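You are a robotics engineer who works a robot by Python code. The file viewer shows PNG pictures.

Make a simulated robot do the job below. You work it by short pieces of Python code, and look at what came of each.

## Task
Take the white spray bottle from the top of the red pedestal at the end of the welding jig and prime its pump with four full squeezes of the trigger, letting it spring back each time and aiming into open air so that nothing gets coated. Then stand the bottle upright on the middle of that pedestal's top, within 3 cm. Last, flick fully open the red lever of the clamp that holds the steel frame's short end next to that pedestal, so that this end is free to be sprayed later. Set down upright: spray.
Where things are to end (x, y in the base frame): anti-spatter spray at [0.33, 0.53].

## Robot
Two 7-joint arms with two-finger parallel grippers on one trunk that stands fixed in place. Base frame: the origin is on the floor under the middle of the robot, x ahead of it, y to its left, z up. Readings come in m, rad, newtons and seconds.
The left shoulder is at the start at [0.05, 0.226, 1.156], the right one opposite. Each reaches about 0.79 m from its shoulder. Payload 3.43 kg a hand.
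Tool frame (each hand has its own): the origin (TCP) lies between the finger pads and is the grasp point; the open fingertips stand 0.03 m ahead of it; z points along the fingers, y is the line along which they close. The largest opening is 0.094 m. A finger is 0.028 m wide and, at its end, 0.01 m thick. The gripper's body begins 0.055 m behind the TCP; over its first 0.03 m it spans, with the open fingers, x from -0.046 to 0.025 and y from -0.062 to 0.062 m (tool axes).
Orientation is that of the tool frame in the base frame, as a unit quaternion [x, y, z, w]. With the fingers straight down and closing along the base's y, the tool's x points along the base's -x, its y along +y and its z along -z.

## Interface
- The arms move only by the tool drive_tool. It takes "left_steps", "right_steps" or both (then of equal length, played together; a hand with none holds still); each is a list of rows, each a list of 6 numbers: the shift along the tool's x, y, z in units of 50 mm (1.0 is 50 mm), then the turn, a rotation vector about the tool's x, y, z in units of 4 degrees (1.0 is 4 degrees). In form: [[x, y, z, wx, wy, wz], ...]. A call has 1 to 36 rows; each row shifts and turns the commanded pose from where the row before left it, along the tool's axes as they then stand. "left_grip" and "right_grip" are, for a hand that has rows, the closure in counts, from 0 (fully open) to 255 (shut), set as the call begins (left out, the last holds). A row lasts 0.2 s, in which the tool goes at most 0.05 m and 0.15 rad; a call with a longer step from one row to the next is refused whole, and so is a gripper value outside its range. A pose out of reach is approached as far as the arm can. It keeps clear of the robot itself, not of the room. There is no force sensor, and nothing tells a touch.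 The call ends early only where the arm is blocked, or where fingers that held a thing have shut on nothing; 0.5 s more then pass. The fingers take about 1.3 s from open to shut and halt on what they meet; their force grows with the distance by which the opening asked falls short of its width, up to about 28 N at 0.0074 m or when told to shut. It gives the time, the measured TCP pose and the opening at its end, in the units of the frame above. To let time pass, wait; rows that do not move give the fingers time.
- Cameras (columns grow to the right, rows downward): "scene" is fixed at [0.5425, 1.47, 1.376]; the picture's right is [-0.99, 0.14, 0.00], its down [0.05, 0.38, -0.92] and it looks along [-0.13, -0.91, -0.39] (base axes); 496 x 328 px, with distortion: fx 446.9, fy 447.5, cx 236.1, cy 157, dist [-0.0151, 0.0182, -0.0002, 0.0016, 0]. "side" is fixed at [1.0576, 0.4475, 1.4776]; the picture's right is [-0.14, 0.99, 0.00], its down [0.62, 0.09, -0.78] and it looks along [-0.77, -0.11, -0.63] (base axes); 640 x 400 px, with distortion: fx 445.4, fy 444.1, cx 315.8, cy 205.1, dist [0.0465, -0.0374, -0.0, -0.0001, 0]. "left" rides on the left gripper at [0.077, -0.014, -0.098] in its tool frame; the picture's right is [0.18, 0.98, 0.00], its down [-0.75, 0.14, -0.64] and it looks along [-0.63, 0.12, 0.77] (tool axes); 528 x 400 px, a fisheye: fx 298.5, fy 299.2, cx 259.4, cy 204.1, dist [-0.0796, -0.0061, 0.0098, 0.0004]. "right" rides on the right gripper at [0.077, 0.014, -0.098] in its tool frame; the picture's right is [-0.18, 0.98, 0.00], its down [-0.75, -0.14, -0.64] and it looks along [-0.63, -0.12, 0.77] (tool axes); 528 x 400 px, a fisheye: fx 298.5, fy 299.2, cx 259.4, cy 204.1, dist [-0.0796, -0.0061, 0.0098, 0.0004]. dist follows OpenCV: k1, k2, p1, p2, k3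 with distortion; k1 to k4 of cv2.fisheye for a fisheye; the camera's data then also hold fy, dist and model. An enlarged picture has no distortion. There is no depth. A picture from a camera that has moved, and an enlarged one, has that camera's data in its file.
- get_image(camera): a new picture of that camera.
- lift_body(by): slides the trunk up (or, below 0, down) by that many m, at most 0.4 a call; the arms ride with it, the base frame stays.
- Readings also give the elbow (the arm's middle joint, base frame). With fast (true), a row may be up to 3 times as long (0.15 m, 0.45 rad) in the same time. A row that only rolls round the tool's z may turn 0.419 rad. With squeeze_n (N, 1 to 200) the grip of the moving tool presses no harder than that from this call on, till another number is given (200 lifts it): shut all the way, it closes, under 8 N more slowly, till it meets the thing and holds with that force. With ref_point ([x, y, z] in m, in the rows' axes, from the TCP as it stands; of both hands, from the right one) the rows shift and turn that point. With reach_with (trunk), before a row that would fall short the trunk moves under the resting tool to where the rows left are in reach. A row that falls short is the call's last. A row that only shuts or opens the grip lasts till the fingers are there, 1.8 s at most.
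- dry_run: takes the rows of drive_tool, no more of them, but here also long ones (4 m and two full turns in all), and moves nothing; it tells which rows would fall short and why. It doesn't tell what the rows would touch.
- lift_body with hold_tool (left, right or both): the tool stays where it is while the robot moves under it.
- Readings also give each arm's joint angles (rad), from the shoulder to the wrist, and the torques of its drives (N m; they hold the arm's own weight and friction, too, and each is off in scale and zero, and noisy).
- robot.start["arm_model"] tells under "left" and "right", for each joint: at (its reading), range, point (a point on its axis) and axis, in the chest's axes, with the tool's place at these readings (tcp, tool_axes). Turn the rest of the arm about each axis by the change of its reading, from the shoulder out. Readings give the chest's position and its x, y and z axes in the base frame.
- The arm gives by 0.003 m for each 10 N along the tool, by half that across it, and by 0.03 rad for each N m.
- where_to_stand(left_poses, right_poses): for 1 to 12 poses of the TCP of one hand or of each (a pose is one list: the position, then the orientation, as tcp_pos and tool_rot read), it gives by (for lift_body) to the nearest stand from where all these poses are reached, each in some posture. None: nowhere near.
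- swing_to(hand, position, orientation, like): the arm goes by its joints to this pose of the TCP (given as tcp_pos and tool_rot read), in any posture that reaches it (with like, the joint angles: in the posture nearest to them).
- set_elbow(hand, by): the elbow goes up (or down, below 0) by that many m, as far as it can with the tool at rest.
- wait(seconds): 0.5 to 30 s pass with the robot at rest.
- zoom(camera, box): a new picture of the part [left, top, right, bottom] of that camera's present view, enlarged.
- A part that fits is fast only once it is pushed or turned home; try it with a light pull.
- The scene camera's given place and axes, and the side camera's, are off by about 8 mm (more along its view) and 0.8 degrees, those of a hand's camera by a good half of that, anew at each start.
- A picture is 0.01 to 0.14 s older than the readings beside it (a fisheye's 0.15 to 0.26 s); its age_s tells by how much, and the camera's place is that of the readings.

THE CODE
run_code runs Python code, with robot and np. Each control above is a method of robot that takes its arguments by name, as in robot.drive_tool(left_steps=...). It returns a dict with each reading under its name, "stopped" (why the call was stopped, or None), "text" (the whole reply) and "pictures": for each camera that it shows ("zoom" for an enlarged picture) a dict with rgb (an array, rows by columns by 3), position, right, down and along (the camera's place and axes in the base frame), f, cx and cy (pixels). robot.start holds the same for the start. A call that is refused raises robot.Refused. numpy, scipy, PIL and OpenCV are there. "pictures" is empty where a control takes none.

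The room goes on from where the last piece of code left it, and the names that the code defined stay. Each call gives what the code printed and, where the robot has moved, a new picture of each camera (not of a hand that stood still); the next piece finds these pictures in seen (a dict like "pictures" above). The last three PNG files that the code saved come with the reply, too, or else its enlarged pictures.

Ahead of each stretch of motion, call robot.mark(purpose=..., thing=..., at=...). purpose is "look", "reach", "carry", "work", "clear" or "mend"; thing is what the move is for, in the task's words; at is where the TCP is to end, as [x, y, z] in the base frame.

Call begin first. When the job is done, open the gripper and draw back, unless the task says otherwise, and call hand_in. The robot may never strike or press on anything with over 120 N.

Request:
begin()

```text
The code runs in /workdir/runs/start0.
time_s: 0.0
left_tcp_pos: [0.163, 0.5624, 1.1556]
left_tool_rot: [0.0, 1.0, 0.002, 0.0]
left_gripper_width: 0.0938
left_joint angles: [2.089, 0.204, 1.211, 1.806, 1.021, 1.663, 1.012]
left_joint torques: [7.71, -3.97, -5.31, -3.25, 0.11, 0.09, 0.03]
left_elbow: [0.2958, 0.3034, 1.3071]
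right_tcp_pos: [0.4058, 0.0536, 1.0792]
right_tool_rot: [0.001, 1.0, 0.0, 0.0]
right_gripper_width: 0.0942
right_joint angles: [1.756, 0.08, -1.422, 1.491, -1.398, 1.745, -1.703]
right_joint torques: [16.93, 0.98, 4.99, -0.66, 0.12, 0.08, 0.11]
right_elbow: [0.3475, -0.2301, 1.2152]
trunk travel left (down, up): [-0.183, 0.083]
chest position: [0.0004, -0.0006, 1.1563]
chest axes: [[1.0, -0.0004, 0.0], [0.0004, 1.0, 0.0], [0.0, 0.0, 1.0]]
at 0 s; pictures: scene, right, left, side
```

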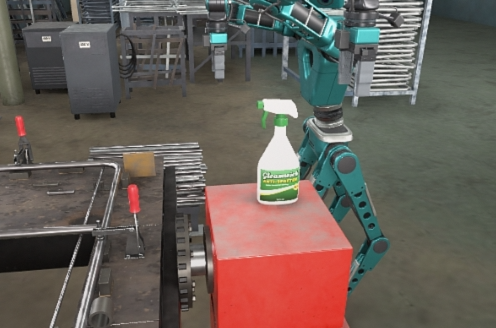

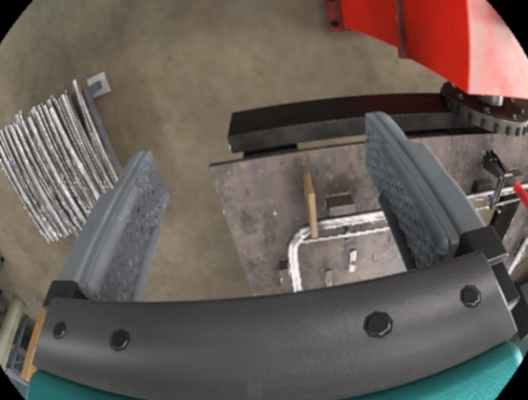

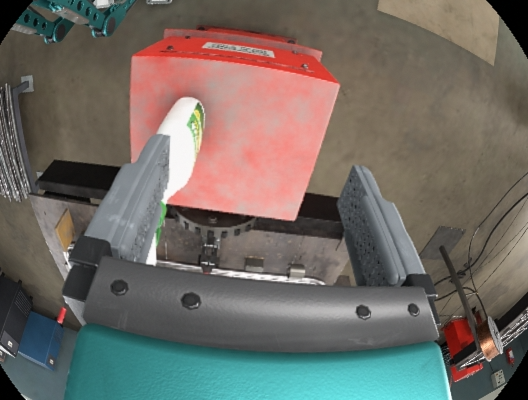

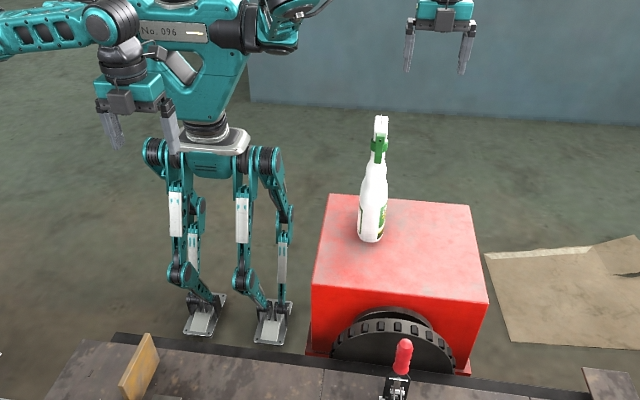

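```python
import numpy as np, cv2
from PIL import Image
print(robot.start.keys())
for k,v in robot.start['pictures'].items():
    print(k,{a:(b if a!='rgb' else b.shape) for a,b in v.items()})
print(robot.start['arm_model'])
z1=robot.zoom(camera='scene',box=[235,90,325,210])
z2=robot.zoom(camera='side',box=[325,105,425,250])
z3=robot.zoom(camera='scene',box=[80,170,190,275])
for z in (z1,z2,z3):
    print(z['text'], {a:(b if a!='rgb' else b.shape) for a,b in z['pictures']['zoom'].items()})
```

```text
dict_keys(['stopped', 'text', 'time_s', 'left_tcp_pos', 'left_tool_rot', 'left_gripper_width', 'left_joint angles', 'left_joint torques', 'left_elbow', 'right_tcp_pos', 'right_tool_rot', 'right_gripper_width', 'right_joint angles', 'right_joint torques', 'right_elbow', 'trunk travel left (down, up)', 'chest position', 'chest axes', 'pictures', 'arm_model'])
scene {'position': array([0.5425, 1.47  , 1.376 ]), 'right': array([-0.99  ,  0.1413,  0.    ]), 'down': array([ 0.0548,  0.3837, -0.9218]), 'along': array([-0.1302, -0.9126, -0.3876]), 'f': 446.9, 'cx': 236.1, 'cy': 157.0, 'fy': 447.5, 'dist': array([-0.0151,  0.0182, -0.0002,  0.0016,  0.    ]), 'model': 'radial', 'age_s': 0.026, 'rgb': (328, 496, 3)}
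right {'position': array([0.3294, 0.067 , 1.1772]), 'right': array([1.836e-01, 9.830e-01, 9.000e-04]), 'down': array([ 0.7538, -0.1414,  0.6417]), 'along': array([ 0.6309, -0.1171, -0.767 ]), 'f': 298.5, 'cx': 259.4, 'cy': 204.1, 'fy': 299.2, 'dist': array([-0.0796, -0.0061,  0.0098,  0.0004]), 'model': 'fisheye', 'age_s': 0.231, 'rgb': (400, 528, 3)}
left {'position': array([0.0857, 0.5478, 1.2528]), 'right': array([-1.852e-01,  9.827e-01,  9.000e-04]), 'down': array([0.7528, 0.1413, 0.6429]), 'along': array([ 0.6317,  0.1197, -0.7659]), 'f': 298.5, 'cx': 259.4, 'cy': 204.1, 'fy': 299.2, 'dist': array([-0.0796, -0.0061,  0.0098,  0.0004]), 'model': 'fisheye', 'age_s': 0.203, 'rgb': (400, 528, 3)}
side {'position': array([1.0576, 0.4475, 1.4776]), 'right': array([-0.1368,  0.9906,  0.    ]), 'down': array([ 0.6239,  0.0862, -0.7767]), 'along': array([-0.7694, -0.1063, -0.6298]), 'f': 445.4, 'cx': 315.8, 'cy': 205.1, 'fy': 444.1, 'dist': array([ 0.0465, -0.0374, -0.    , -0.0001,  0.    ]), 'model': 'radial', 'age_s': 0.018, 'rgb': (400, 640, 3)}
{'left': {'at': [2.08933, 0.20368, 1.21108, 1.80589, 1.02154, 1.66382, 1.01299], 'range': [[-1.15192, 2.96706], [-0.40143, 2.56563], [-2.56563, 2.56563], [0.03491, 2.51327], [-2.86234, 2.86234], [-2.00713, 2.00713], [-3.00197, 3.00197]], 'point': [[0.05, 0.1612, 0.0], [0.05, 0.2256, 0.0], [0.1275, 0.2441, 0.0442], [0.3016, 0.3054, 0.1517], [0.267, 0.3931, 0.1709], [0.1615, 0.5619, 0.1894], [0.1615, 0.5619, 0.1344]], 'axis': [[0.0, -1.0, 0.0], [-0.4956, 0.0, 0.8685], [-0.8506, -0.2023, -0.4854], [-0.4021, -0.3447, 0.8483], [0.5277, -0.8443, -0.0929], [-0.8481, -0.5298, -0.0018], [-0.0015, -0.001, 1.0]], 'slides': [False, False, False, False, False, False, False], 'tcp': [0.1617, 0.562, -0.0006], 'tool_axes': [[-1.0, -0.0005, -0.0015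], [-0.0005, 1.0, 0.001], [0.0015, 0.001, -1.0]]}, 'right': {'at': [1.75528, 0.07959, -1.42209, 1.48964, -1.39818, 1.74533, -1.70292], 'range': [[-1.15192, 2.96706], [-0.40143, 2.56563], [-2.56563, 2.56563], [0.03491, 2.51327], [-2.86234, 2.86234], [-2.00713, 2.00713], [-3.00197, 3.00197]], 'point': [[0.05, -0.1612, 0.0], [0.05, -0.2256, 0.0], [0.1393, -0.2329, 0.0167], [0.3487, -0.2301, 0.0588], [0.3803, -0.1414, 0.0786], [0.4062, 0.0537, 0.1134], [0.4062, 0.0538, 0.0584]], 'axis': [[0.0, -1.0, 0.0], [0.1835, 0.0, -0.983], [0.9799, -0.0796, 0.1829], [-0.1931, -0.1477, 0.97], [0.1294, 0.9761, 0.1744], [-0.9913, 0.1314, -0.0002], [0.0003, 0.0008, -1.0]], 'slides': [False, False, False, False, False, False, False], 'tcp': [0.4062, 0.0539, -0.0766], 'tool_axes': [[-1.0, -0.0003, -0.0003], [-0.0003, 1.0, 0.0008], [0.0003, 0.0008, -1.0]]}}
2.71 times; it has an f, cx and cy of its own {'position': array([0.5425, 1.47  , 1.376 ]), 'right': array([-0.99  ,  0.1413,  0.    ]), 'down': array([ 0.0548,  0.3837, -0.9218]), 'along': array([-0.1302, -0.9126, -0.3876]), 'f': 1209.3, 'cx': 129.1, 'cy': 181.0, 'age_s': 0.026, 'rgb': (324, 496, 3)}
2.73 times; it has an f, cx and cy of its own {'position': array([1.0576, 0.4475, 1.4776]), 'right': array([-0.1368,  0.9906,  0.    ]), 'down': array([ 0.6239,  0.0862, -0.7767]), 'along': array([-0.7694, -0.1063, -0.6298]), 'f': 1217.8, 'cx': 158.5, 'cy': 273.7, 'age_s': 0.018, 'rgb': (397, 640, 3)}
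3.08 times; it has an f, cx and cy of its own {'position': array([0.5425, 1.47  , 1.376 ]), 'right': array([-0.99  ,  0.1413,  0.    ]), 'down': array([ 0.0548,  0.3837, -0.9218]), 'along': array([-0.1302, -0.9126, -0.3876]), 'f': 1377.4, 'cx': 560.6, 'cy': -40.2, 'age_s': 0.026, 'rgb': (324, 496, 3)}
at 0 s; pictures: 002_zoom.png, 003_zoom.png, 004_zoom.png
```

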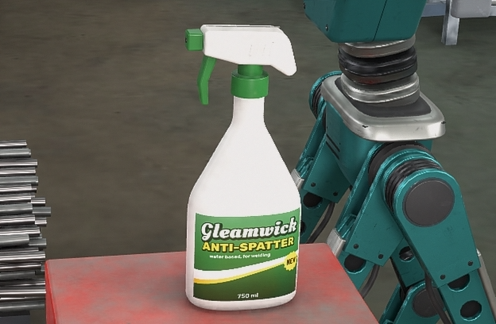

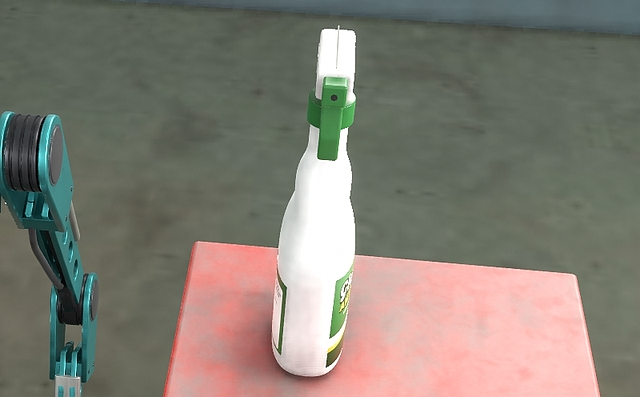

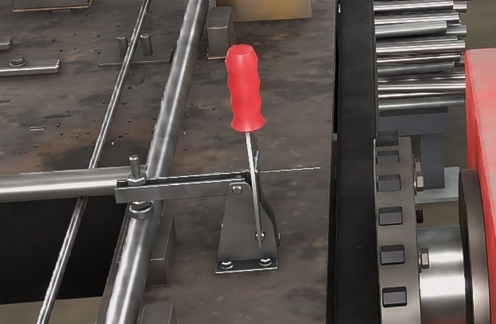

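```python
from scipy.spatial.transform import Rotation as R
def ray(p,u,v):
    f=p['f']; fy=p.get('fy',f)
    K=np.array([[f,0,p['cx']],[0,fy,p['cy']],[0,0,1.]])
    pt=np.array([[[u,v]]],float)
    if p.get('model')=='fisheye':
        x,y=cv2.fisheye.undistortPoints(pt,K,np.array(p['dist'],float))[0,0]
    elif p.get('dist') is not None:
        x,y=cv2.undistortPoints(pt,K,np.array(p['dist'],float))[0,0]
    else:
        x,y=(u-p['cx'])/f,(v-p['cy'])/fy
    d=x*np.array(p['right'])+y*np.array(p['down'])+np.array(p['along'])
    return np.array(p['position']),d/np.linalg.norm(d)
def proj(p,X):
    X=np.atleast_2d(np.array(X,float))-np.array(p['position'])
    c=np.stack([X@np.array(p['right']),X@np.array(p['down']),X@np.array(p['along'])],1)
    f=p['f']; fy=p.get('fy',f)
    K=np.array([[f,0,p['cx']],[0,fy,p['cy']],[0,0,1.]])
    if p.get('model')=='fisheye':
        o,_=cv2.fisheye.projectPoints(c[:,None,:],np.zeros(3),np.zeros(3),K,np.array(p['dist'],float))
    else:
        d=p.get('dist'); d=np.zeros(5) if d is None else np.array(d,float)
        o,_=cv2.projectPoints(c,np.zeros(3),np.zeros(3),K,d)
    return o[:,0,:]
def tri(*obs):
    A=np.zeros((3,3));b=np.zeros(3);rs=[]
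    for p,u,v in obs:
        o,d=ray(p,u,v);M=np.eye(3)-np.outer(d,d);A+=M;b+=M@o;rs.append((o,M))
    X=np.linalg.solve(A,b)
    return X,[round(float(np.linalg.norm(M@(X-o))),4) for o,M in rs]
def onplane(p,u,v,ax,val):
    o,d=ray(p,u,v);t=(val-o[ax])/d[ax];return o+t*d
np.set_printoptions(precision=4,suppress=True,linewidth=150)
S=robot.start['pictures']
def zm(cam,box): return robot.zoom(camera=cam,box=box)['pictures']['zoom']
def save(p,name,s=2,grid=True):
    im=cv2.resize(p['rgb'],None,fx=s,fy=s,interpolation=cv2.INTER_CUBIC)
    Image.fromarray(im).save(name)
za=zm('scene',[245,92,315,142]); zb=zm('side',[345,108,415,175]); zc=zm('side',[350,325,450,400])
save(za,'a.png');save(zb,'b.png');save(zc,'c.png')
```

```text
at 0 s; pictures: a.png, b.png, c.png
```

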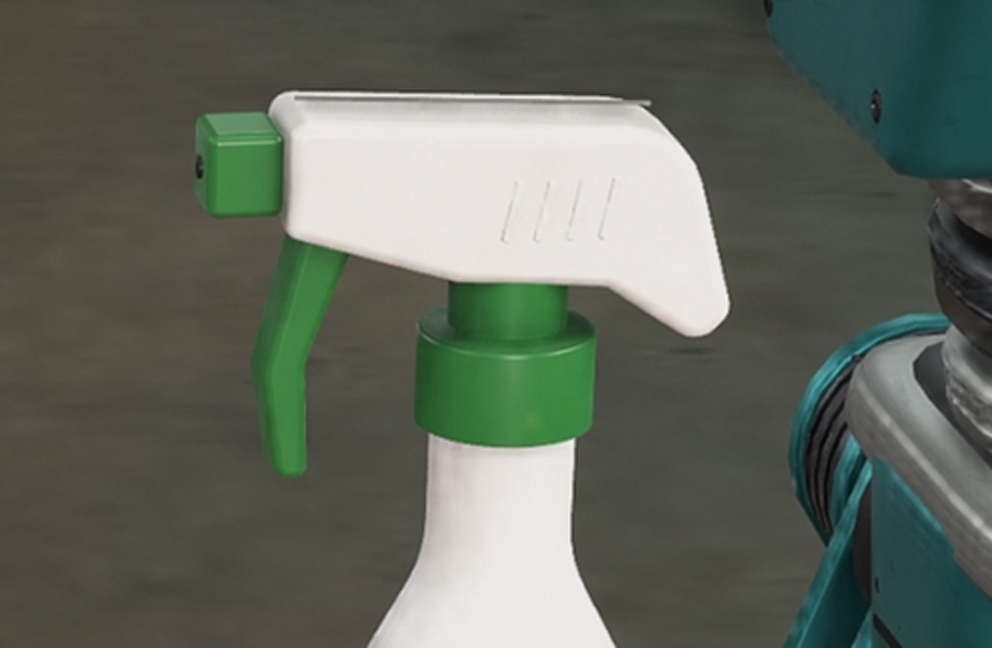

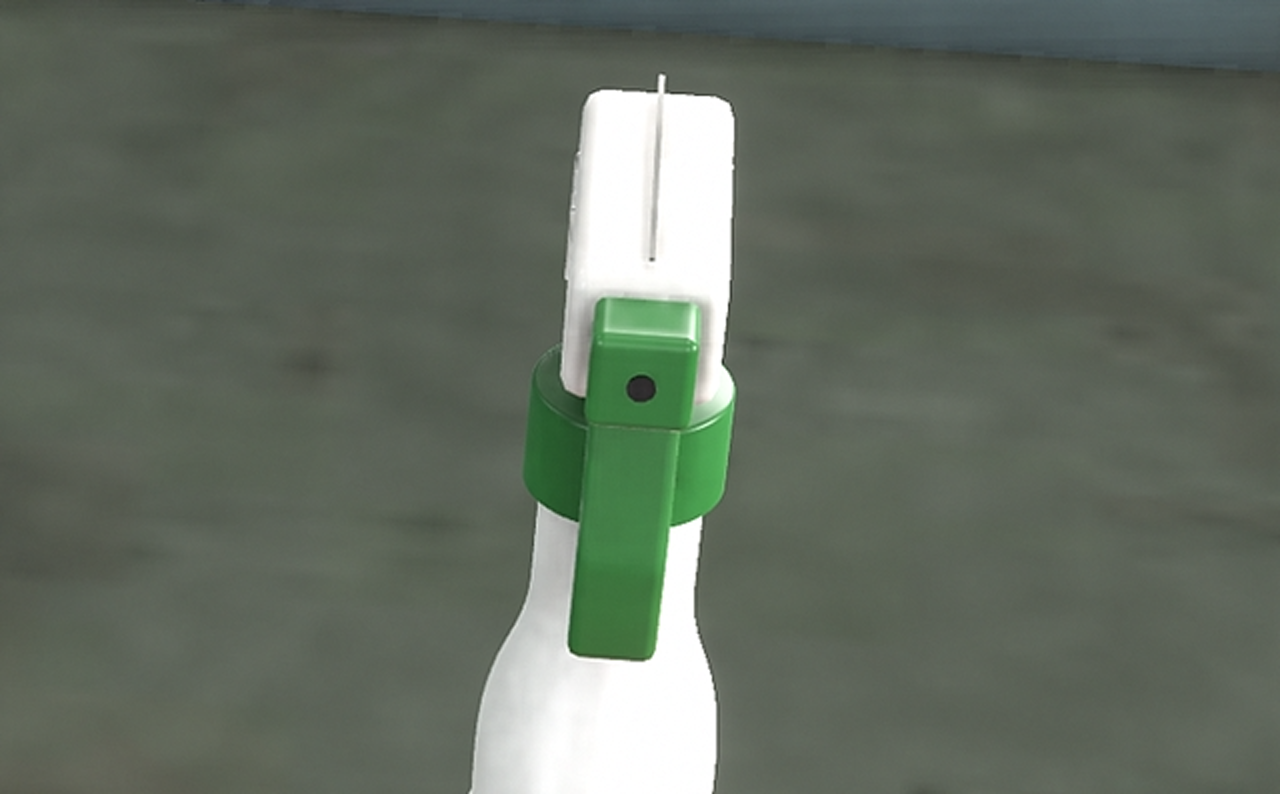

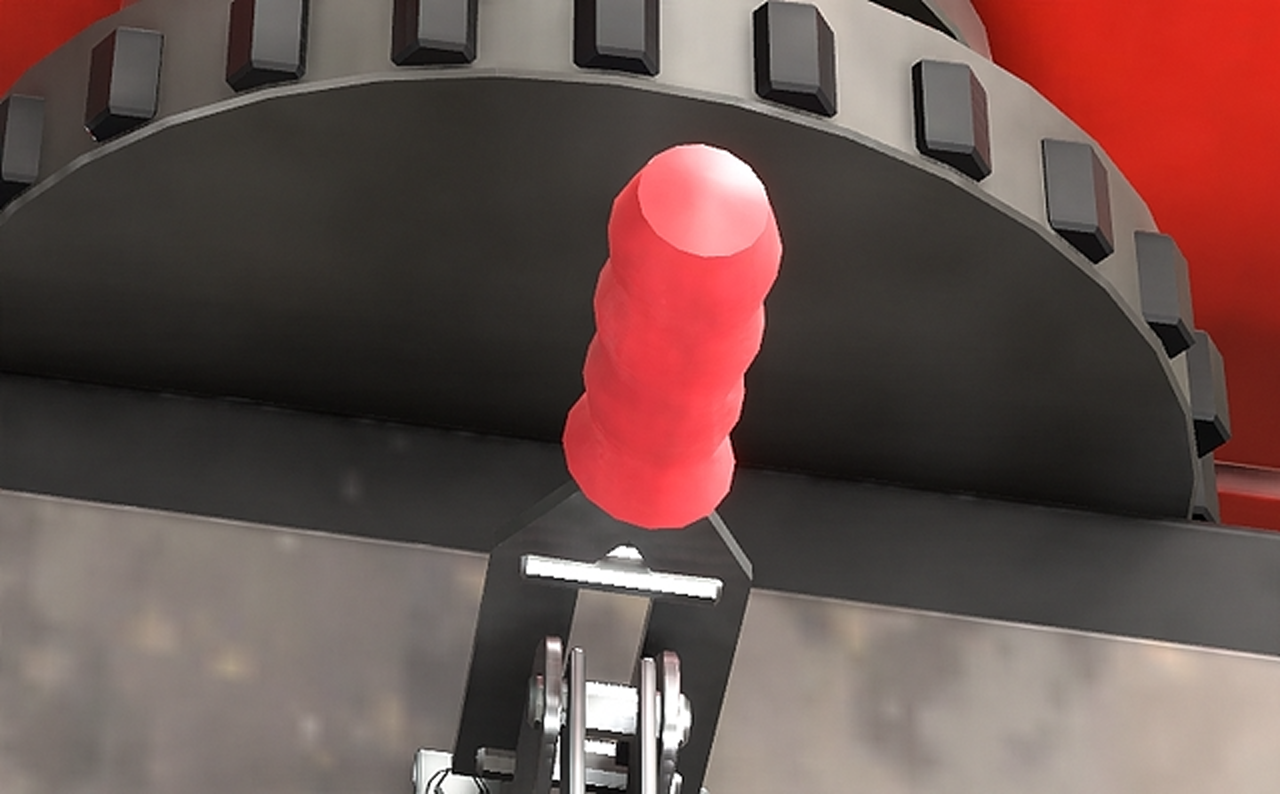

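```python
Z1,Z2,Z3=[z['pictures']['zoom'] for z in (z1,z2,z3)]
print('nozzle',tri((za,199/2,167/2),(zb,640/2,388/2)))
print('trigger tip',tri((za,283/2,470/2),(zb,611/2,655/2)))
print('ridge front',tri((za,295/2,96/2),(zb,652/2,262/2)))
print('ridge back',tri((za,651/2,102/2),(zb,662/2,76/2)))
print('lever top',tri((Z3,241,49),(zc,702/2,198/2)))
sc,sd,lf,rt=S['scene'],S['side'],S['left'],S['right']
for n,o in dict(back_r=[(sc,312,180),(sd,329,194),(lf,132,56)],back_l=[(sc,353,249),(sd,469,205),(lf,339,84)],front_l=[(sc,214,261),(sd,489,303),(lf,296,221)],front_r=[(sc,205,186),(sd,311,283)]).items():
    print(n,tri(*o),tri(*o[:2]))
zl=zm('left',[110,40,350,240]); save(zl,'a.png')
zr=zm('right',[420,110,528,230]); save(zr,'b.png')
zs=zm('scene',[190,160,370,280]); save(zs,'c.png')
```

```text
nozzle (array([0.3529, 0.4651, 1.0723]), [0.0083, 0.0083])
trigger tip (array([0.3362, 0.4652, 1.0132]), [0.0084, 0.0084])
ridge front (array([0.3355, 0.4655, 1.0846]), [0.0087, 0.0087])
ridge back (array([0.2686, 0.466 , 1.0811]), [0.0084, 0.0084])
lever top (array([0.6552, 0.5231, 0.9105]), [0.0081, 0.0081])
back_r (array([0.1806, 0.3629, 0.8139]), [0.0165, 0.0119, 0.0073]) (array([0.1707, 0.3569, 0.8074]), [0.0128, 0.0128])
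back_l (array([0.183 , 0.6951, 0.8107]), [0.0089, 0.0061, 0.0042]) (array([0.1787, 0.6952, 0.8083]), [0.007, 0.007])
front_l (array([0.4808, 0.6957, 0.811 ]), [0.0036, 0.0042, 0.003]) (array([0.4811, 0.6932, 0.8101]), [0.0034, 0.0034])
front_r (array([0.4767, 0.3563, 0.8144]), [0.0083, 0.0083]) (array([0.4767, 0.3563, 0.8144]), [0.0083, 0.0083])
at 0 s; pictures: a.png, b.png, c.png
```

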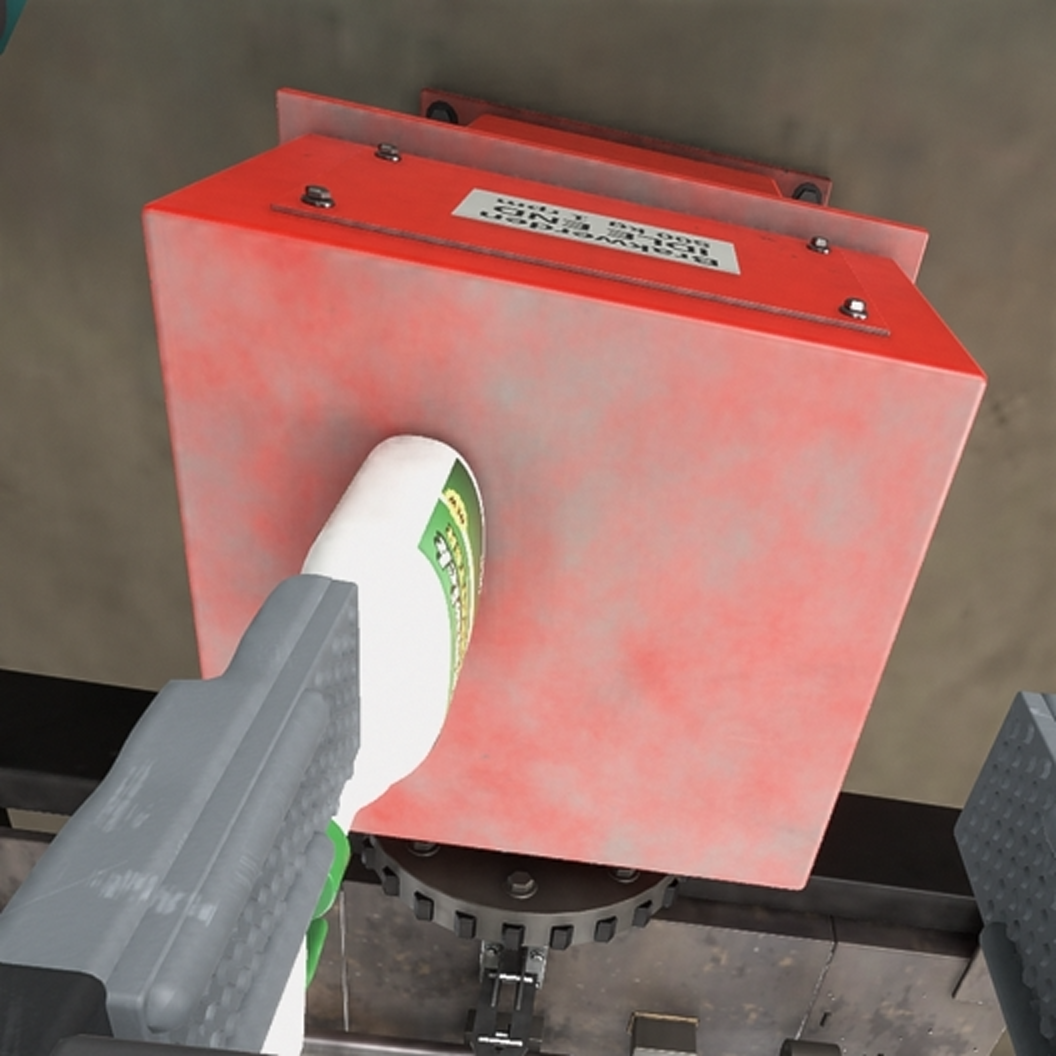

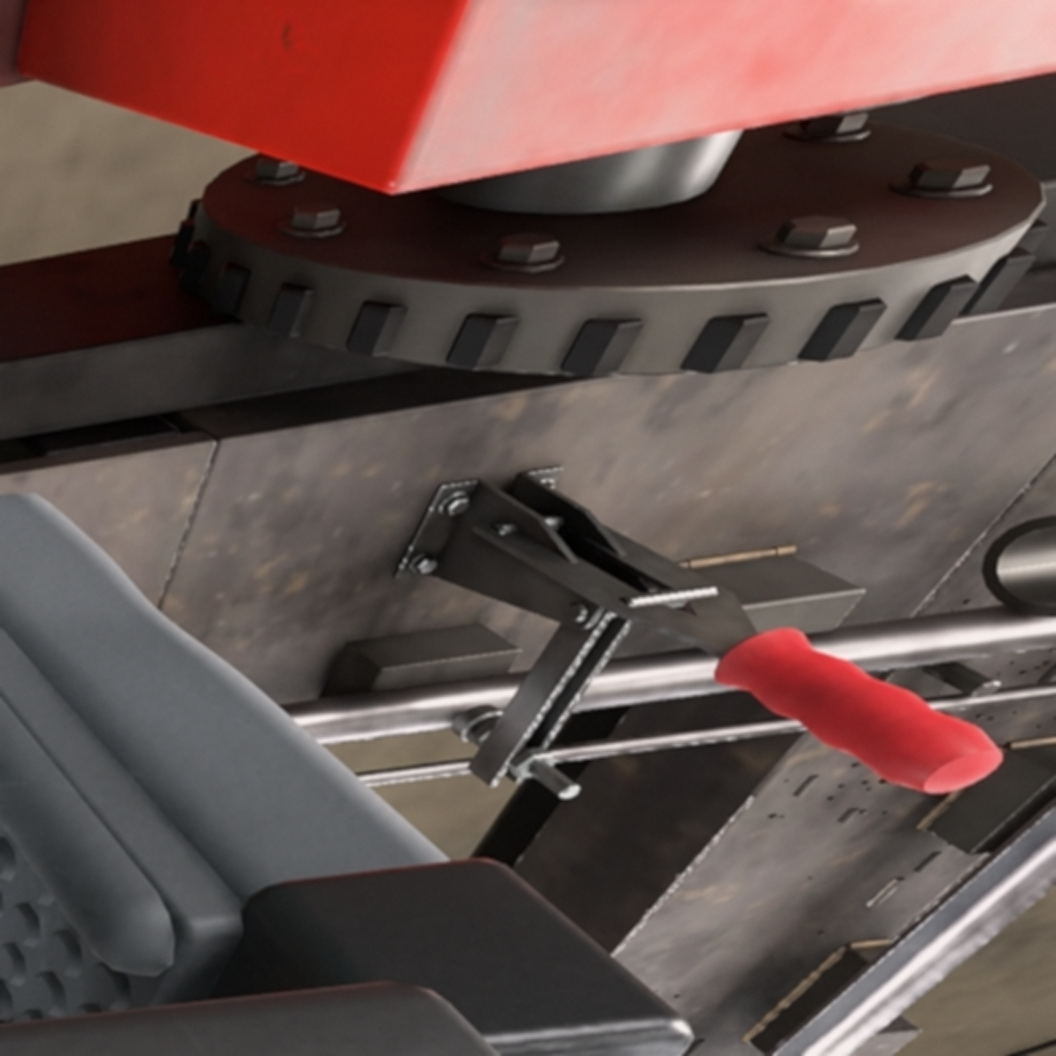

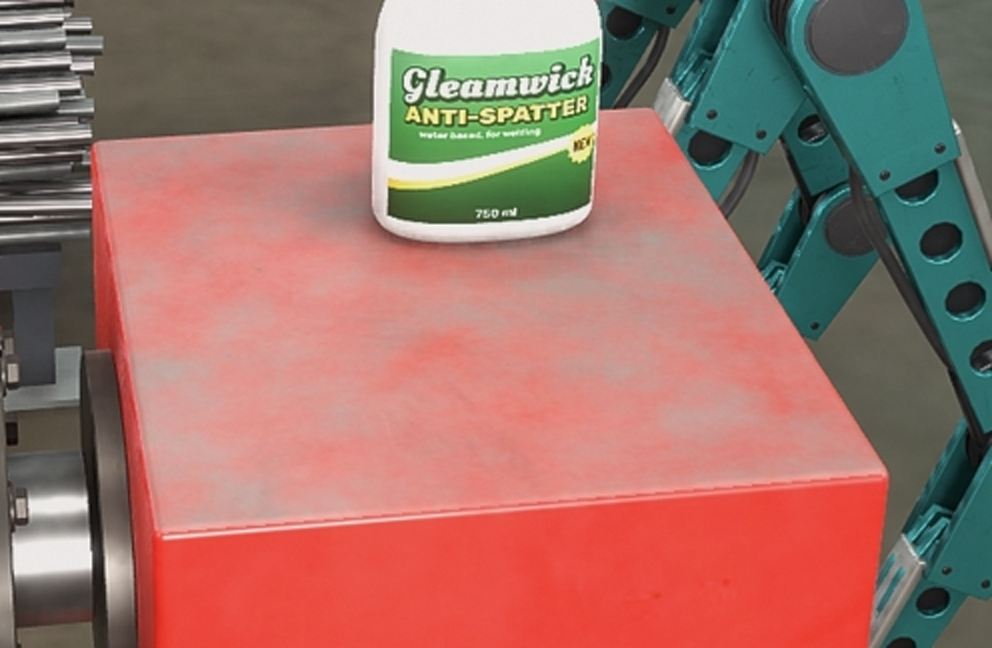

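```python
zp=zm('side',[300,185,500,315]); save(zp,'a.png')
zf1=zm('side',[390,0,490,85]); save(zf1,'b.png')
zf2=zm('scene',[325,25,395,105]); save(zf2,'c.png')
```

```text
at 0 s; pictures: a.png, b.png, c.png
```

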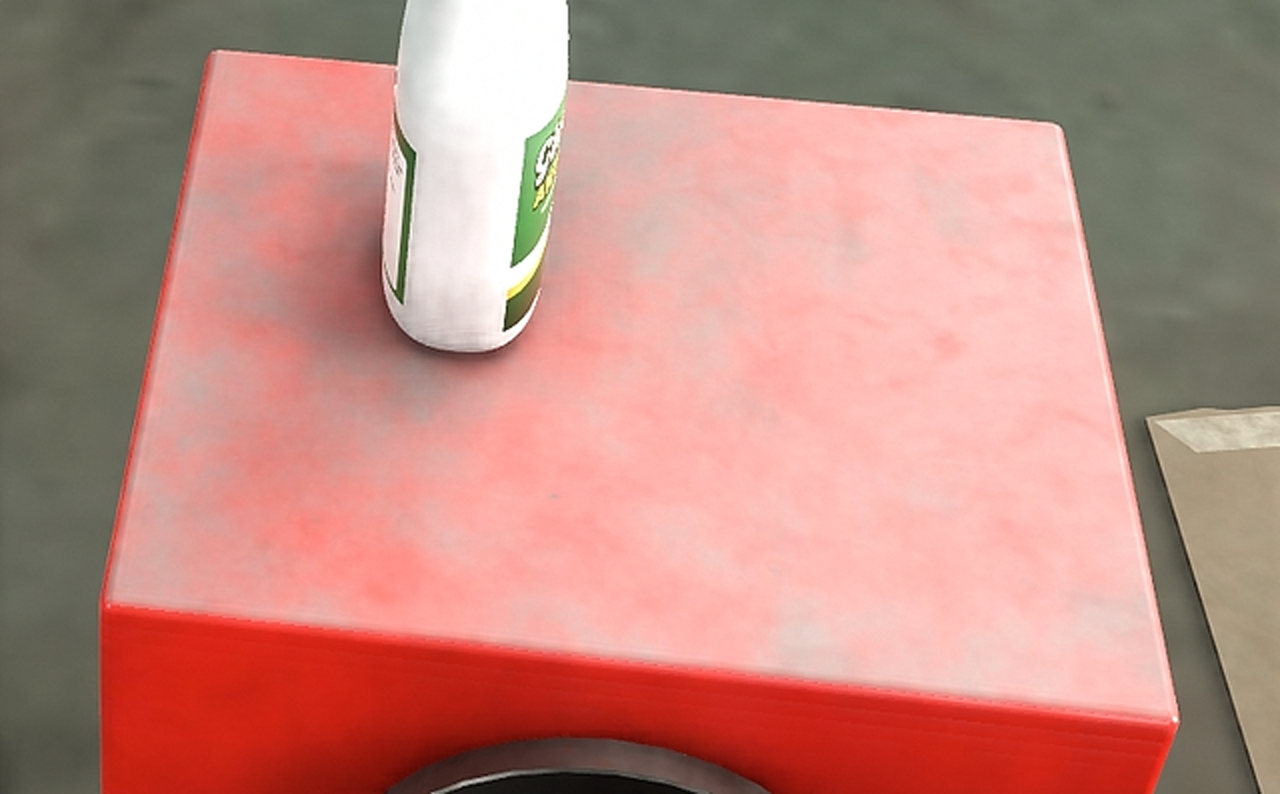

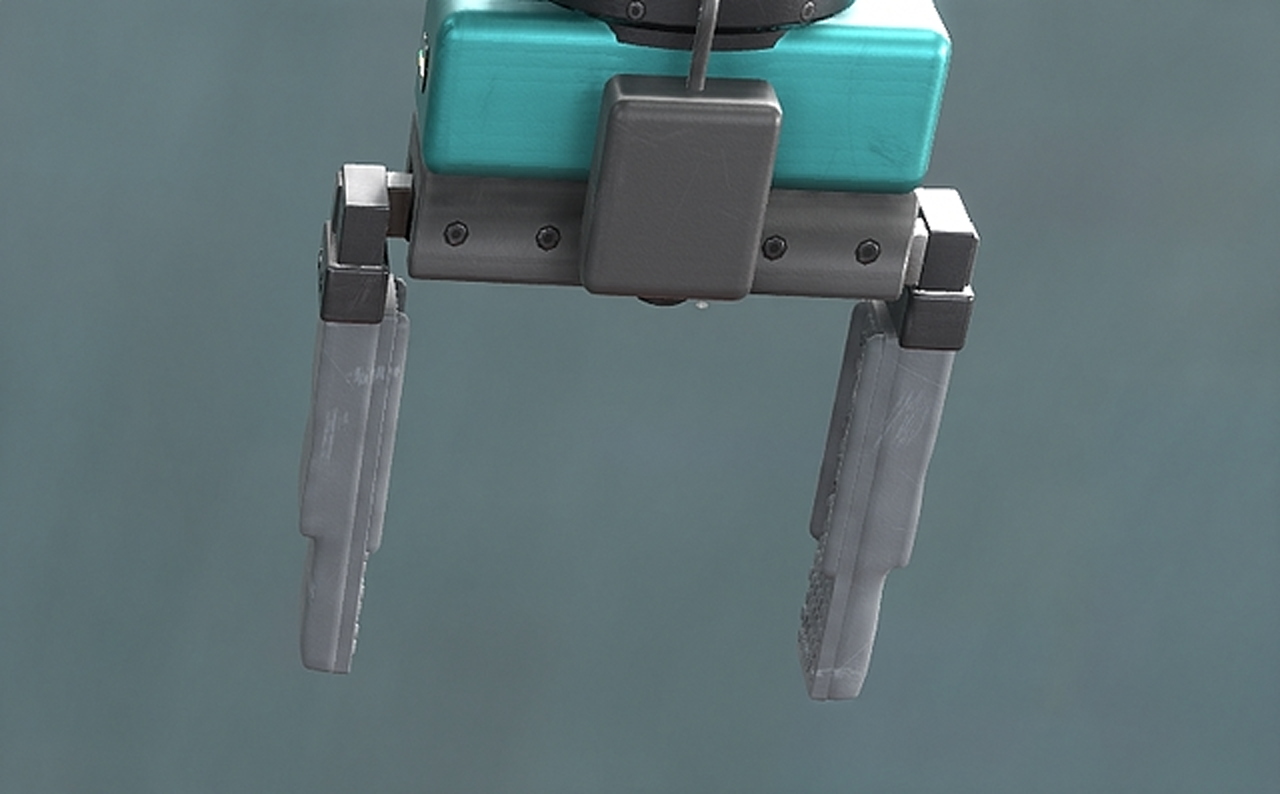

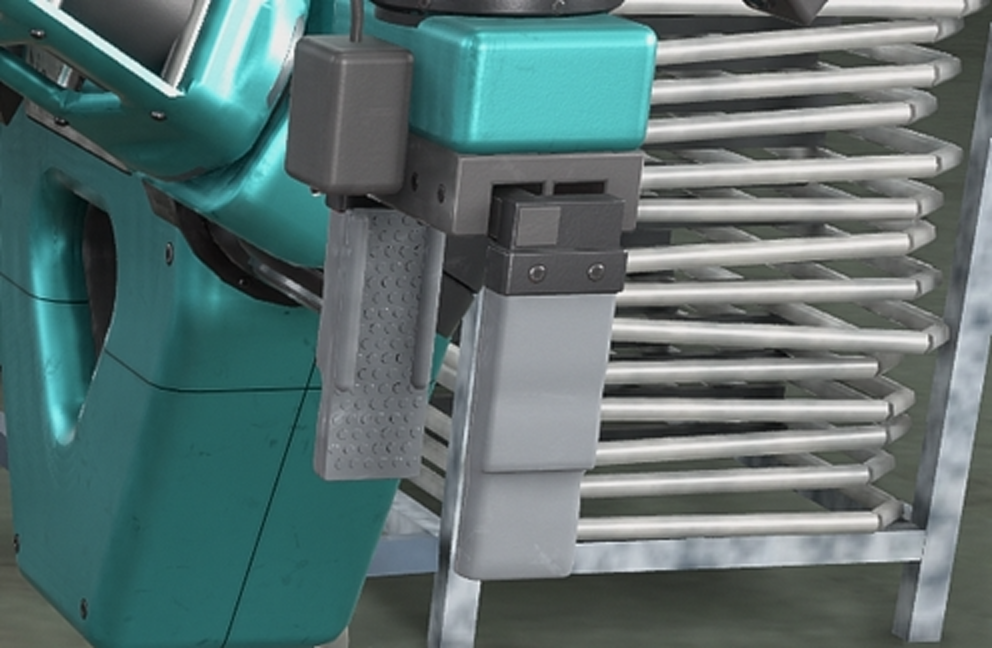

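```python
zf3=zm('side',[85,80,195,165]); save(zf3,'d.png')
zf4=zm('scene',[185,20,255,90]); save(zf4,'e.png')
zf5=zm('scene',[100,180,165,265]); save(zf5,'f.png',3)
```

```text
at 0 s; pictures: d.png, e.png, f.png
```

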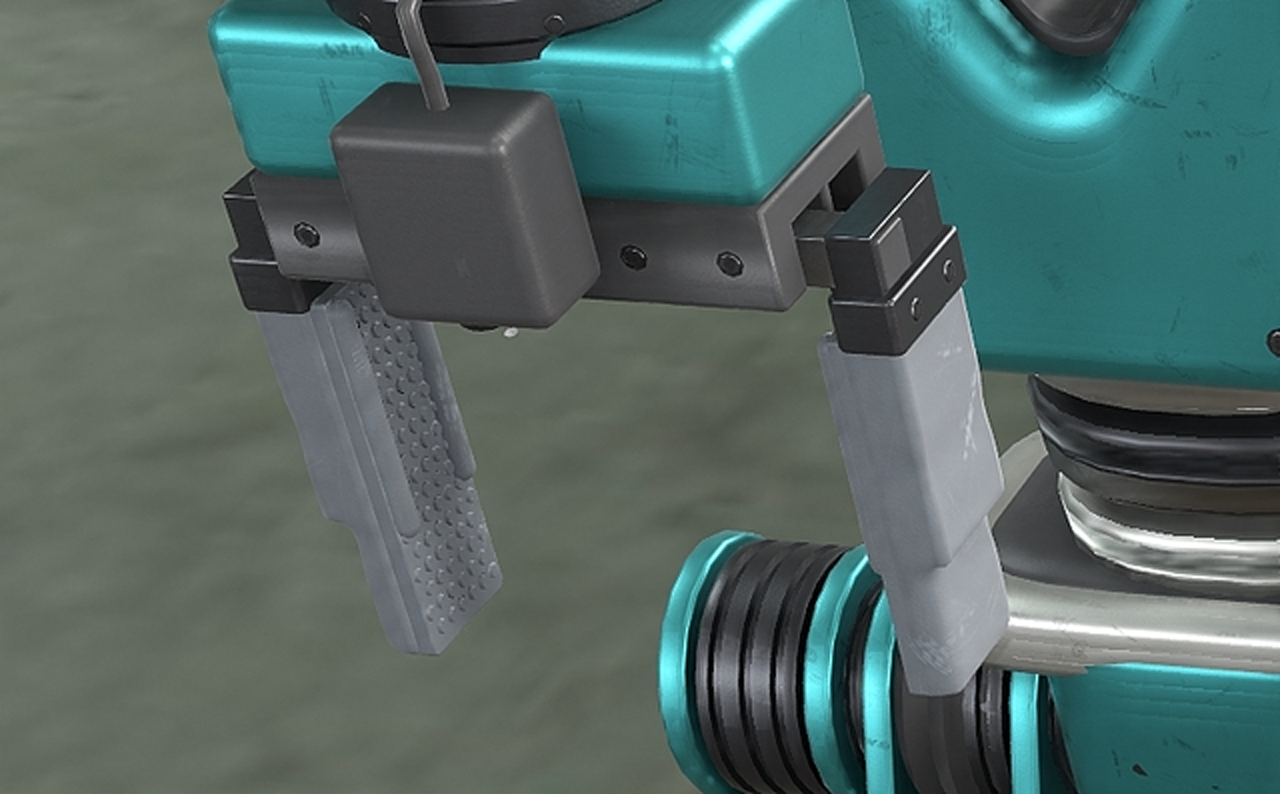

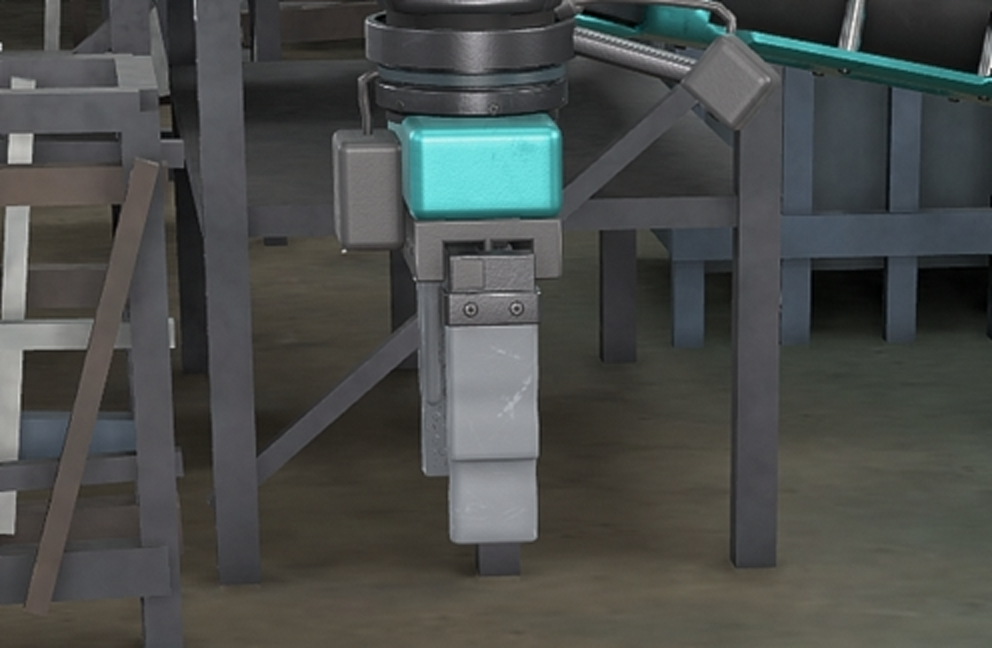

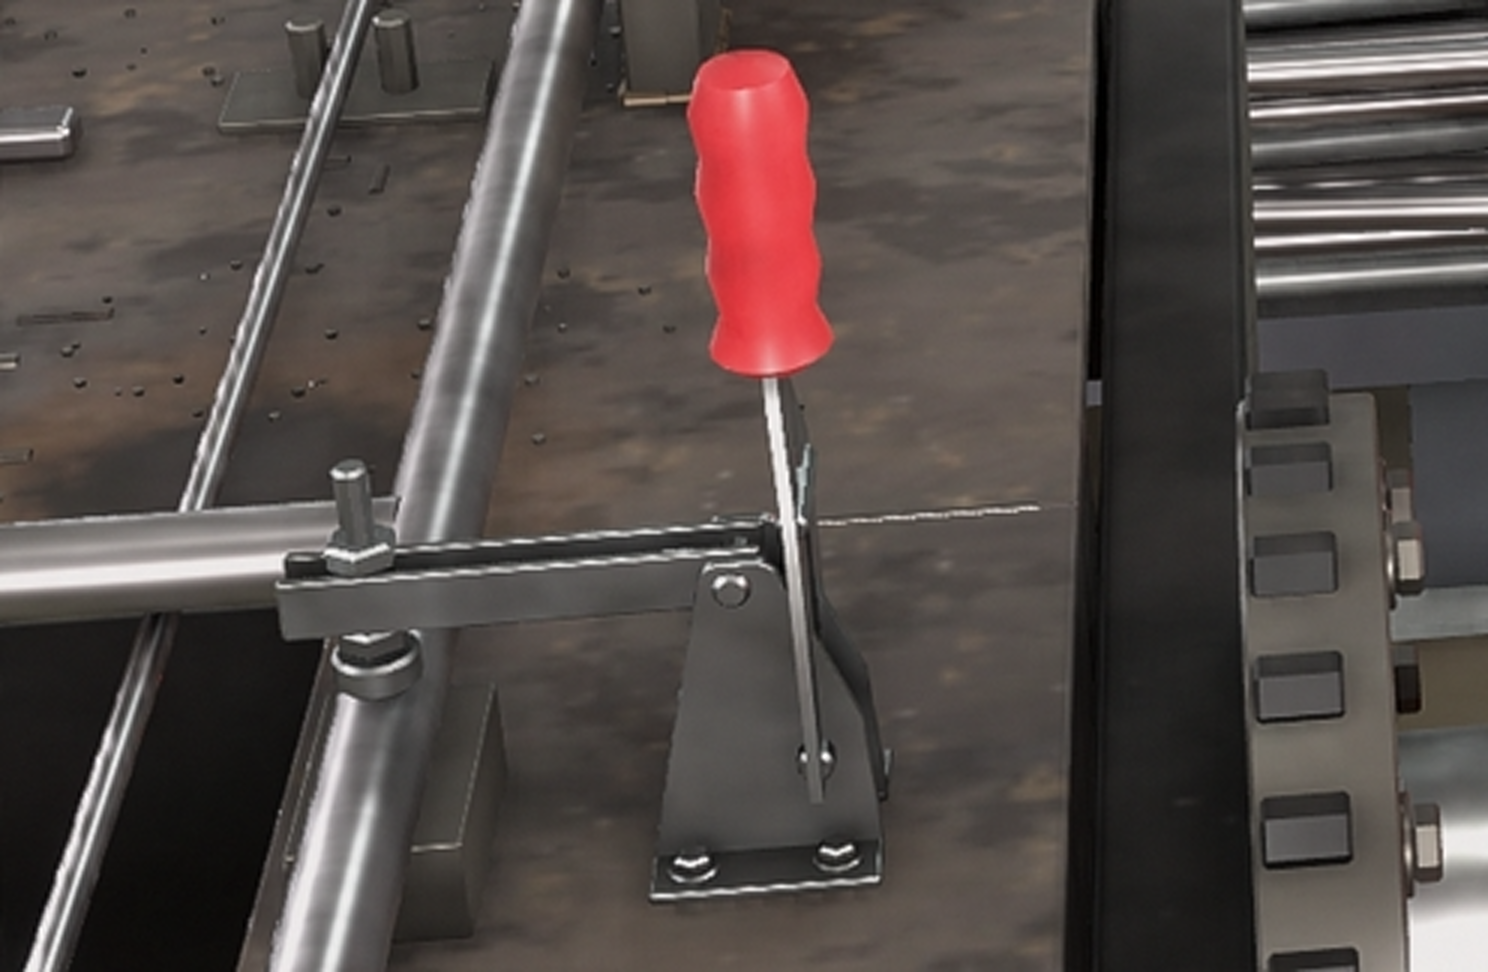

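```python
from scipy.optimize import least_squares
CAM=['scene','side','left','right']
corr={c:np.zeros(6) for c in CAM}
def fix(p,cam,c=None):
    c=corr[cam] if c is None else c
    M=np.stack([p['right'],p['down'],p['along']],1)
    q=dict(p); q['position']=np.array(p['position'])+M@c[:3]
    M2=M@R.from_rotvec(c[3:]).as_matrix()
    q['right'],q['down'],q['along']=M2.T
    return q
known={'Lf1':[0.163+0.012,0.5155,1.1256],'Lf2':[0.163+0.012,0.6093,1.1256],'Lm1':[0.163,0.5155,1.1256],'Lm2':[0.163,0.6183,1.1256],'Rm1':[0.4058,0.0065,1.0492],'Rm2':[0.4058,0.1097,1.0492]}
obs=[('Lf1','side',zf1,351/2,672/2),('Lf2','side',zf1,812/2,698/2),('Lm1','scene',zf2,373/2,479/2),('Lm2','scene',zf2,521/2,578/2),('Rm1','side',zf3,471/2,620/2),('Rm2','scene',zf4,494/2,543/2),
('fr','scene',zs,95/2,143/2),('br','scene',zs,655/2,109/2),('bl','scene',zs,886/2,473/2),('fl','scene',zs,161/2,534/2),
('br','side',zp,213/2,50/2),('bl','side',zp,1061/2,125/2),('fl','side',zp,1176/2,720/2),('fr','side',zp,106/2,603/2),
('br','left',zl,146/2,210/2),('bl','left',zl,986/2,379/2),('fl','left',zl,805/2,889/2),('fr','right',zr,394/2,191/2),
('lev','scene',zf5,743/3,70/3),('lev','side',zc,702/2,198/2),('lev','right',zr,965/2,768/2),
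('noz','scene',za,199/2,167/2),('noz','side',zb,640/2,388/2),('rf','scene',za,295/2,96/2),('rf','side',zb,652/2,260/2),('rb','scene',za,651/2,102/2),('rb','side',zb,662/2,76/2)]
def bundle():
    names=sorted({o[0] for o in obs if o[0] not in known})
    x0=np.concatenate([np.zeros(24)]+[tri(*[(o[2],o[3],o[4]) for o in obs if o[0]==n])[0] for n in names])
    def res(x):
        P=dict(known); P.update({n:x[24+3*i:27+3*i] for i,n in enumerate(names)})
        r=[]
        for n,c,p,u,v in obs:
            i=CAM.index(c); o,d=ray(fix(p,c,x[6*i:6*i+6]),u,v); e=np.array(P[n])-o
            r+=list((e-d*(e@d))/0.001)
        for i,c in enumerate(CAM):
            k=1 if i<2 else .55
            r+=list(x[6*i:6*i+3]/(np.array([.005,.005,.008])*k))+list(x[6*i+3:6*i+6]/(0.009*k))
        zz=[P[n][2] for n in('fr','br','bl','fl')]; r+=list((zz-np.mean(zz))/0.0007)
        return np.array(r)
    s=least_squares(res,x0)
    for i,c in enumerate(CAM): corr[c]=s.x[6*i:6*i+6]; print(c,corr[c])
    P={n:s.x[24+3*i:27+3*i] for i,n in enumerate(names)}
    for n in P: print(n,P[n])
    print([ (o[0],o[1],round(float(np.linalg.norm(s.fun[3*i:3*i+3])),1)) for i,o in enumerate(obs)])
    return P
P=bundle()
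```

```text
scene [-0.0012 -0.0018  0.0056 -0.0104 -0.0036 -0.0015]
side [ 0.0053 -0.0045  0.006   0.0025 -0.0016 -0.0035]
left [ 0.0009 -0.0024 -0.0044  0.0041 -0.0015  0.0056]
right [-0.001   0.0011  0.0086 -0.0012 -0.0066  0.0008]
bl [0.1822 0.6964 0.8112]
br [0.1807 0.3642 0.811 ]
fl [0.4746 0.6963 0.811 ]
fr [0.4747 0.3637 0.8109]
lev [0.6529 0.5297 0.9094]
noz [0.3549 0.4687 1.0709]
rb [0.2716 0.4689 1.0798]
rf [0.3377 0.4688 1.0833]
[('Lf1', 'side', 0.9), ('Lf2', 'side', 0.8), ('Lm1', 'scene', 0.3), ('Lm2', 'scene', 0.4), ('Rm1', 'side', 0.2), ('Rm2', 'scene', 0.7), ('fr', 'scene', 0.2), ('br', 'scene', 0.7), ('bl', 'scene', 0.4), ('fl', 'scene', 0.2), ('br', 'side', 0.3), ('bl', 'side', 0.6), ('fl', 'side', 0.3), ('fr', 'side', 0.3), ('br', 'left', 0.7), ('bl', 'left', 0.3), ('fl', 'left', 0.2), ('fr', 'right', 0.4), ('lev', 'scene', 0.4), ('lev', 'side', 0.5), ('lev', 'right', 0.5), ('noz', 'scene', 0.2), ('noz', 'side', 0.2), ('rf', 'scene', 0.1), ('rf', 'side', 0.1), ('rb', 'scene', 0.1), ('rb', 'side', 0.1)]
at 0 s; pictures: none, as the robot has not moved
```

```python
A=fix(za,'scene');B=fix(Z1,'scene');yb=0.4688
for n,(u,v,dy) in dict(trig_top_front=(303,243,.008),trig_top_back=(349,253,.008),knee_front=(272,370,.008),knee_back=(304,370,.008),tip_front=(284,474,.008),tip_back=(305,472,.008),collar_f=(416,375,0),collar_b=(596,375,0),collar_top=(505,355,.017),collar_bot=(505,447,.017),neck_f=(427,480,0),neck_b=(574,480,0),neckbot_f=(421,550,0),neckbot_b=(574,550,0),tail=(700,337,.012),tailb=(730,305,.0),head_bot=(500,283,.012),head_fb=(297,238,.012),stem_f=(449,300,0),stem_b=(568,300,0)).items():
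    print(n,onplane(A,u/2,v/2,1,yb+dy))
for n,(u,v,dy) in dict(sh_f=(188,195,0),sh_b=(299,195,0),lo_f=(186,285,0),lo_b=(296,285,0),mid_f=(209,160,0),mid_b=(283,160,0),bot=(242,311,.026)).items():
    print(n,onplane(B,u,v,1,yb+dy))
C=fix(Z2,'side');D=fix(zb,'side')
for n,(u,v,x) in dict(l=(272,330,.295),r=(348,330,.295),l2=(278,250,.295),r2=(355,250,.295)).items(): print(n,onplane(C,u,v,0,x))
for n,(u,v,x) in dict(tl=(569,650,.34),tr=(655,655,.34),cl=(527,440,.295),cr=(730,440,.295),hl=(566,300,.335),hr=(728,300,.335)).items(): print(n,onplane(D,u/2,v/2,0,x))
E=fix(zf5,'scene')
for n,(u,v,dy) in dict(top=(743,70,0),pivot=(815,760,.018),barpivot=(729,588,.012),gripbot=(771,350,0),gl=(688,115,0),gr=(808,115,0),base1=(652,900,.025),base2=(880,882,.025),spindle=(348,468,0),barend=(281,610,.006),disc=(1290,560,0),disc2=(1298,685,0)).items(): print(n,onplane(E,u/3,v/3,1,0.53+dy))
F=fix(zr,'right')
print(tri((E,348/3,468/3),(F,569/2,791/2)))
print('pivot r',onplane(F,503/2,529/2,1,0.53-.018),onplane(F,580/2,613/2,1,0.53-.012))
print('disc tooth', onplane(F,848/2,330/2,0,0.53),onplane(F,738/2,342/2,0,0.53),onplane(F,612/2,346/2,0,0.53))
zo=zm('scene',[0,105,70,185]); save(zo,'a.png')
save(S['scene'],'b.png',3); save(S['left'],'c.png',2)
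```

```text
trig_top_front [0.3371 0.4768 1.0582]
trig_top_back [0.3286 0.4768 1.0559]
knee_front [0.3422 0.4768 1.0343]
knee_back [0.3363 0.4768 1.034 ]
tip_front [0.3395 0.4768 1.014 ]
tip_back [0.3356 0.4768 1.0142]
collar_f [0.3135 0.4688 1.0293]
collar_b [0.2794 0.4688 1.0277]
collar_top [0.3011 0.4858 1.0382]
collar_bot [0.3003 0.4858 1.0205]
neck_f [0.3107 0.4688 1.0086]
neck_b [0.2827 0.4688 1.0072]
neckbot_f [0.3114 0.4688 0.9947]
neckbot_b [0.282  0.4688 0.9932]
tail [0.2634 0.4808 1.0383]
tailb [0.2546 0.4688 1.0401]
head_bot [0.3013 0.4808 1.0503]
head_fb [0.3391 0.4808 1.0605]
stem_f [0.3078 0.4688 1.0435]
stem_b [0.2854 0.4688 1.0425]
sh_f [0.3503 0.4688 0.9234]
sh_b [0.2453 0.4688 0.917 ]
lo_f [0.3504 0.4688 0.8301]
lo_b [0.2429 0.4688 0.8221]
mid_f [0.3316 0.4688 0.9571]
mid_b [0.2625 0.4688 0.9531]
bot [0.3014 0.4948 0.8127]
l [0.295  0.4401 0.8142]
r [0.295  0.5012 0.8219]
l2 [0.295  0.4397 0.8972]
r2 [0.295  0.4985 0.9037]
tl [0.34   0.4622 1.014 ]
tr [0.34   0.4758 1.0143]
cl [0.295  0.4527 1.0248]
cr [0.295  0.4855 1.0276]
hl [0.335  0.4566 1.0739]
hr [0.335  0.4809 1.0758]
top [0.6529 0.53   0.9091]
pivot [0.6507 0.548  0.7567]
barpivot [0.6651 0.542  0.7963]
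gripbot [0.6531 0.53   0.8448]
gl [0.6645 0.53   0.8998]
gr [0.6411 0.53   0.8981]
base1 [0.6859 0.555  0.73  ]
base2 [0.6391 0.555  0.7299]
spindle [0.7398 0.53   0.824 ]
barend [0.7557 0.536  0.7952]
disc [0.5503 0.53   0.7854]
disc2 [0.5502 0.53   0.7539]
(array([0.7409, 0.5275, 0.8231]), [0.0008, 0.0008])
pivot r [0.6489 0.512  0.7545] [0.6666 0.518  0.795 ]
disc tooth [0.53   0.4883 0.8403] [0.53   0.4626 0.8367] [0.53   0.4369 0.8264]
at 0 s; pictures: a.png, b.png, c.png
```

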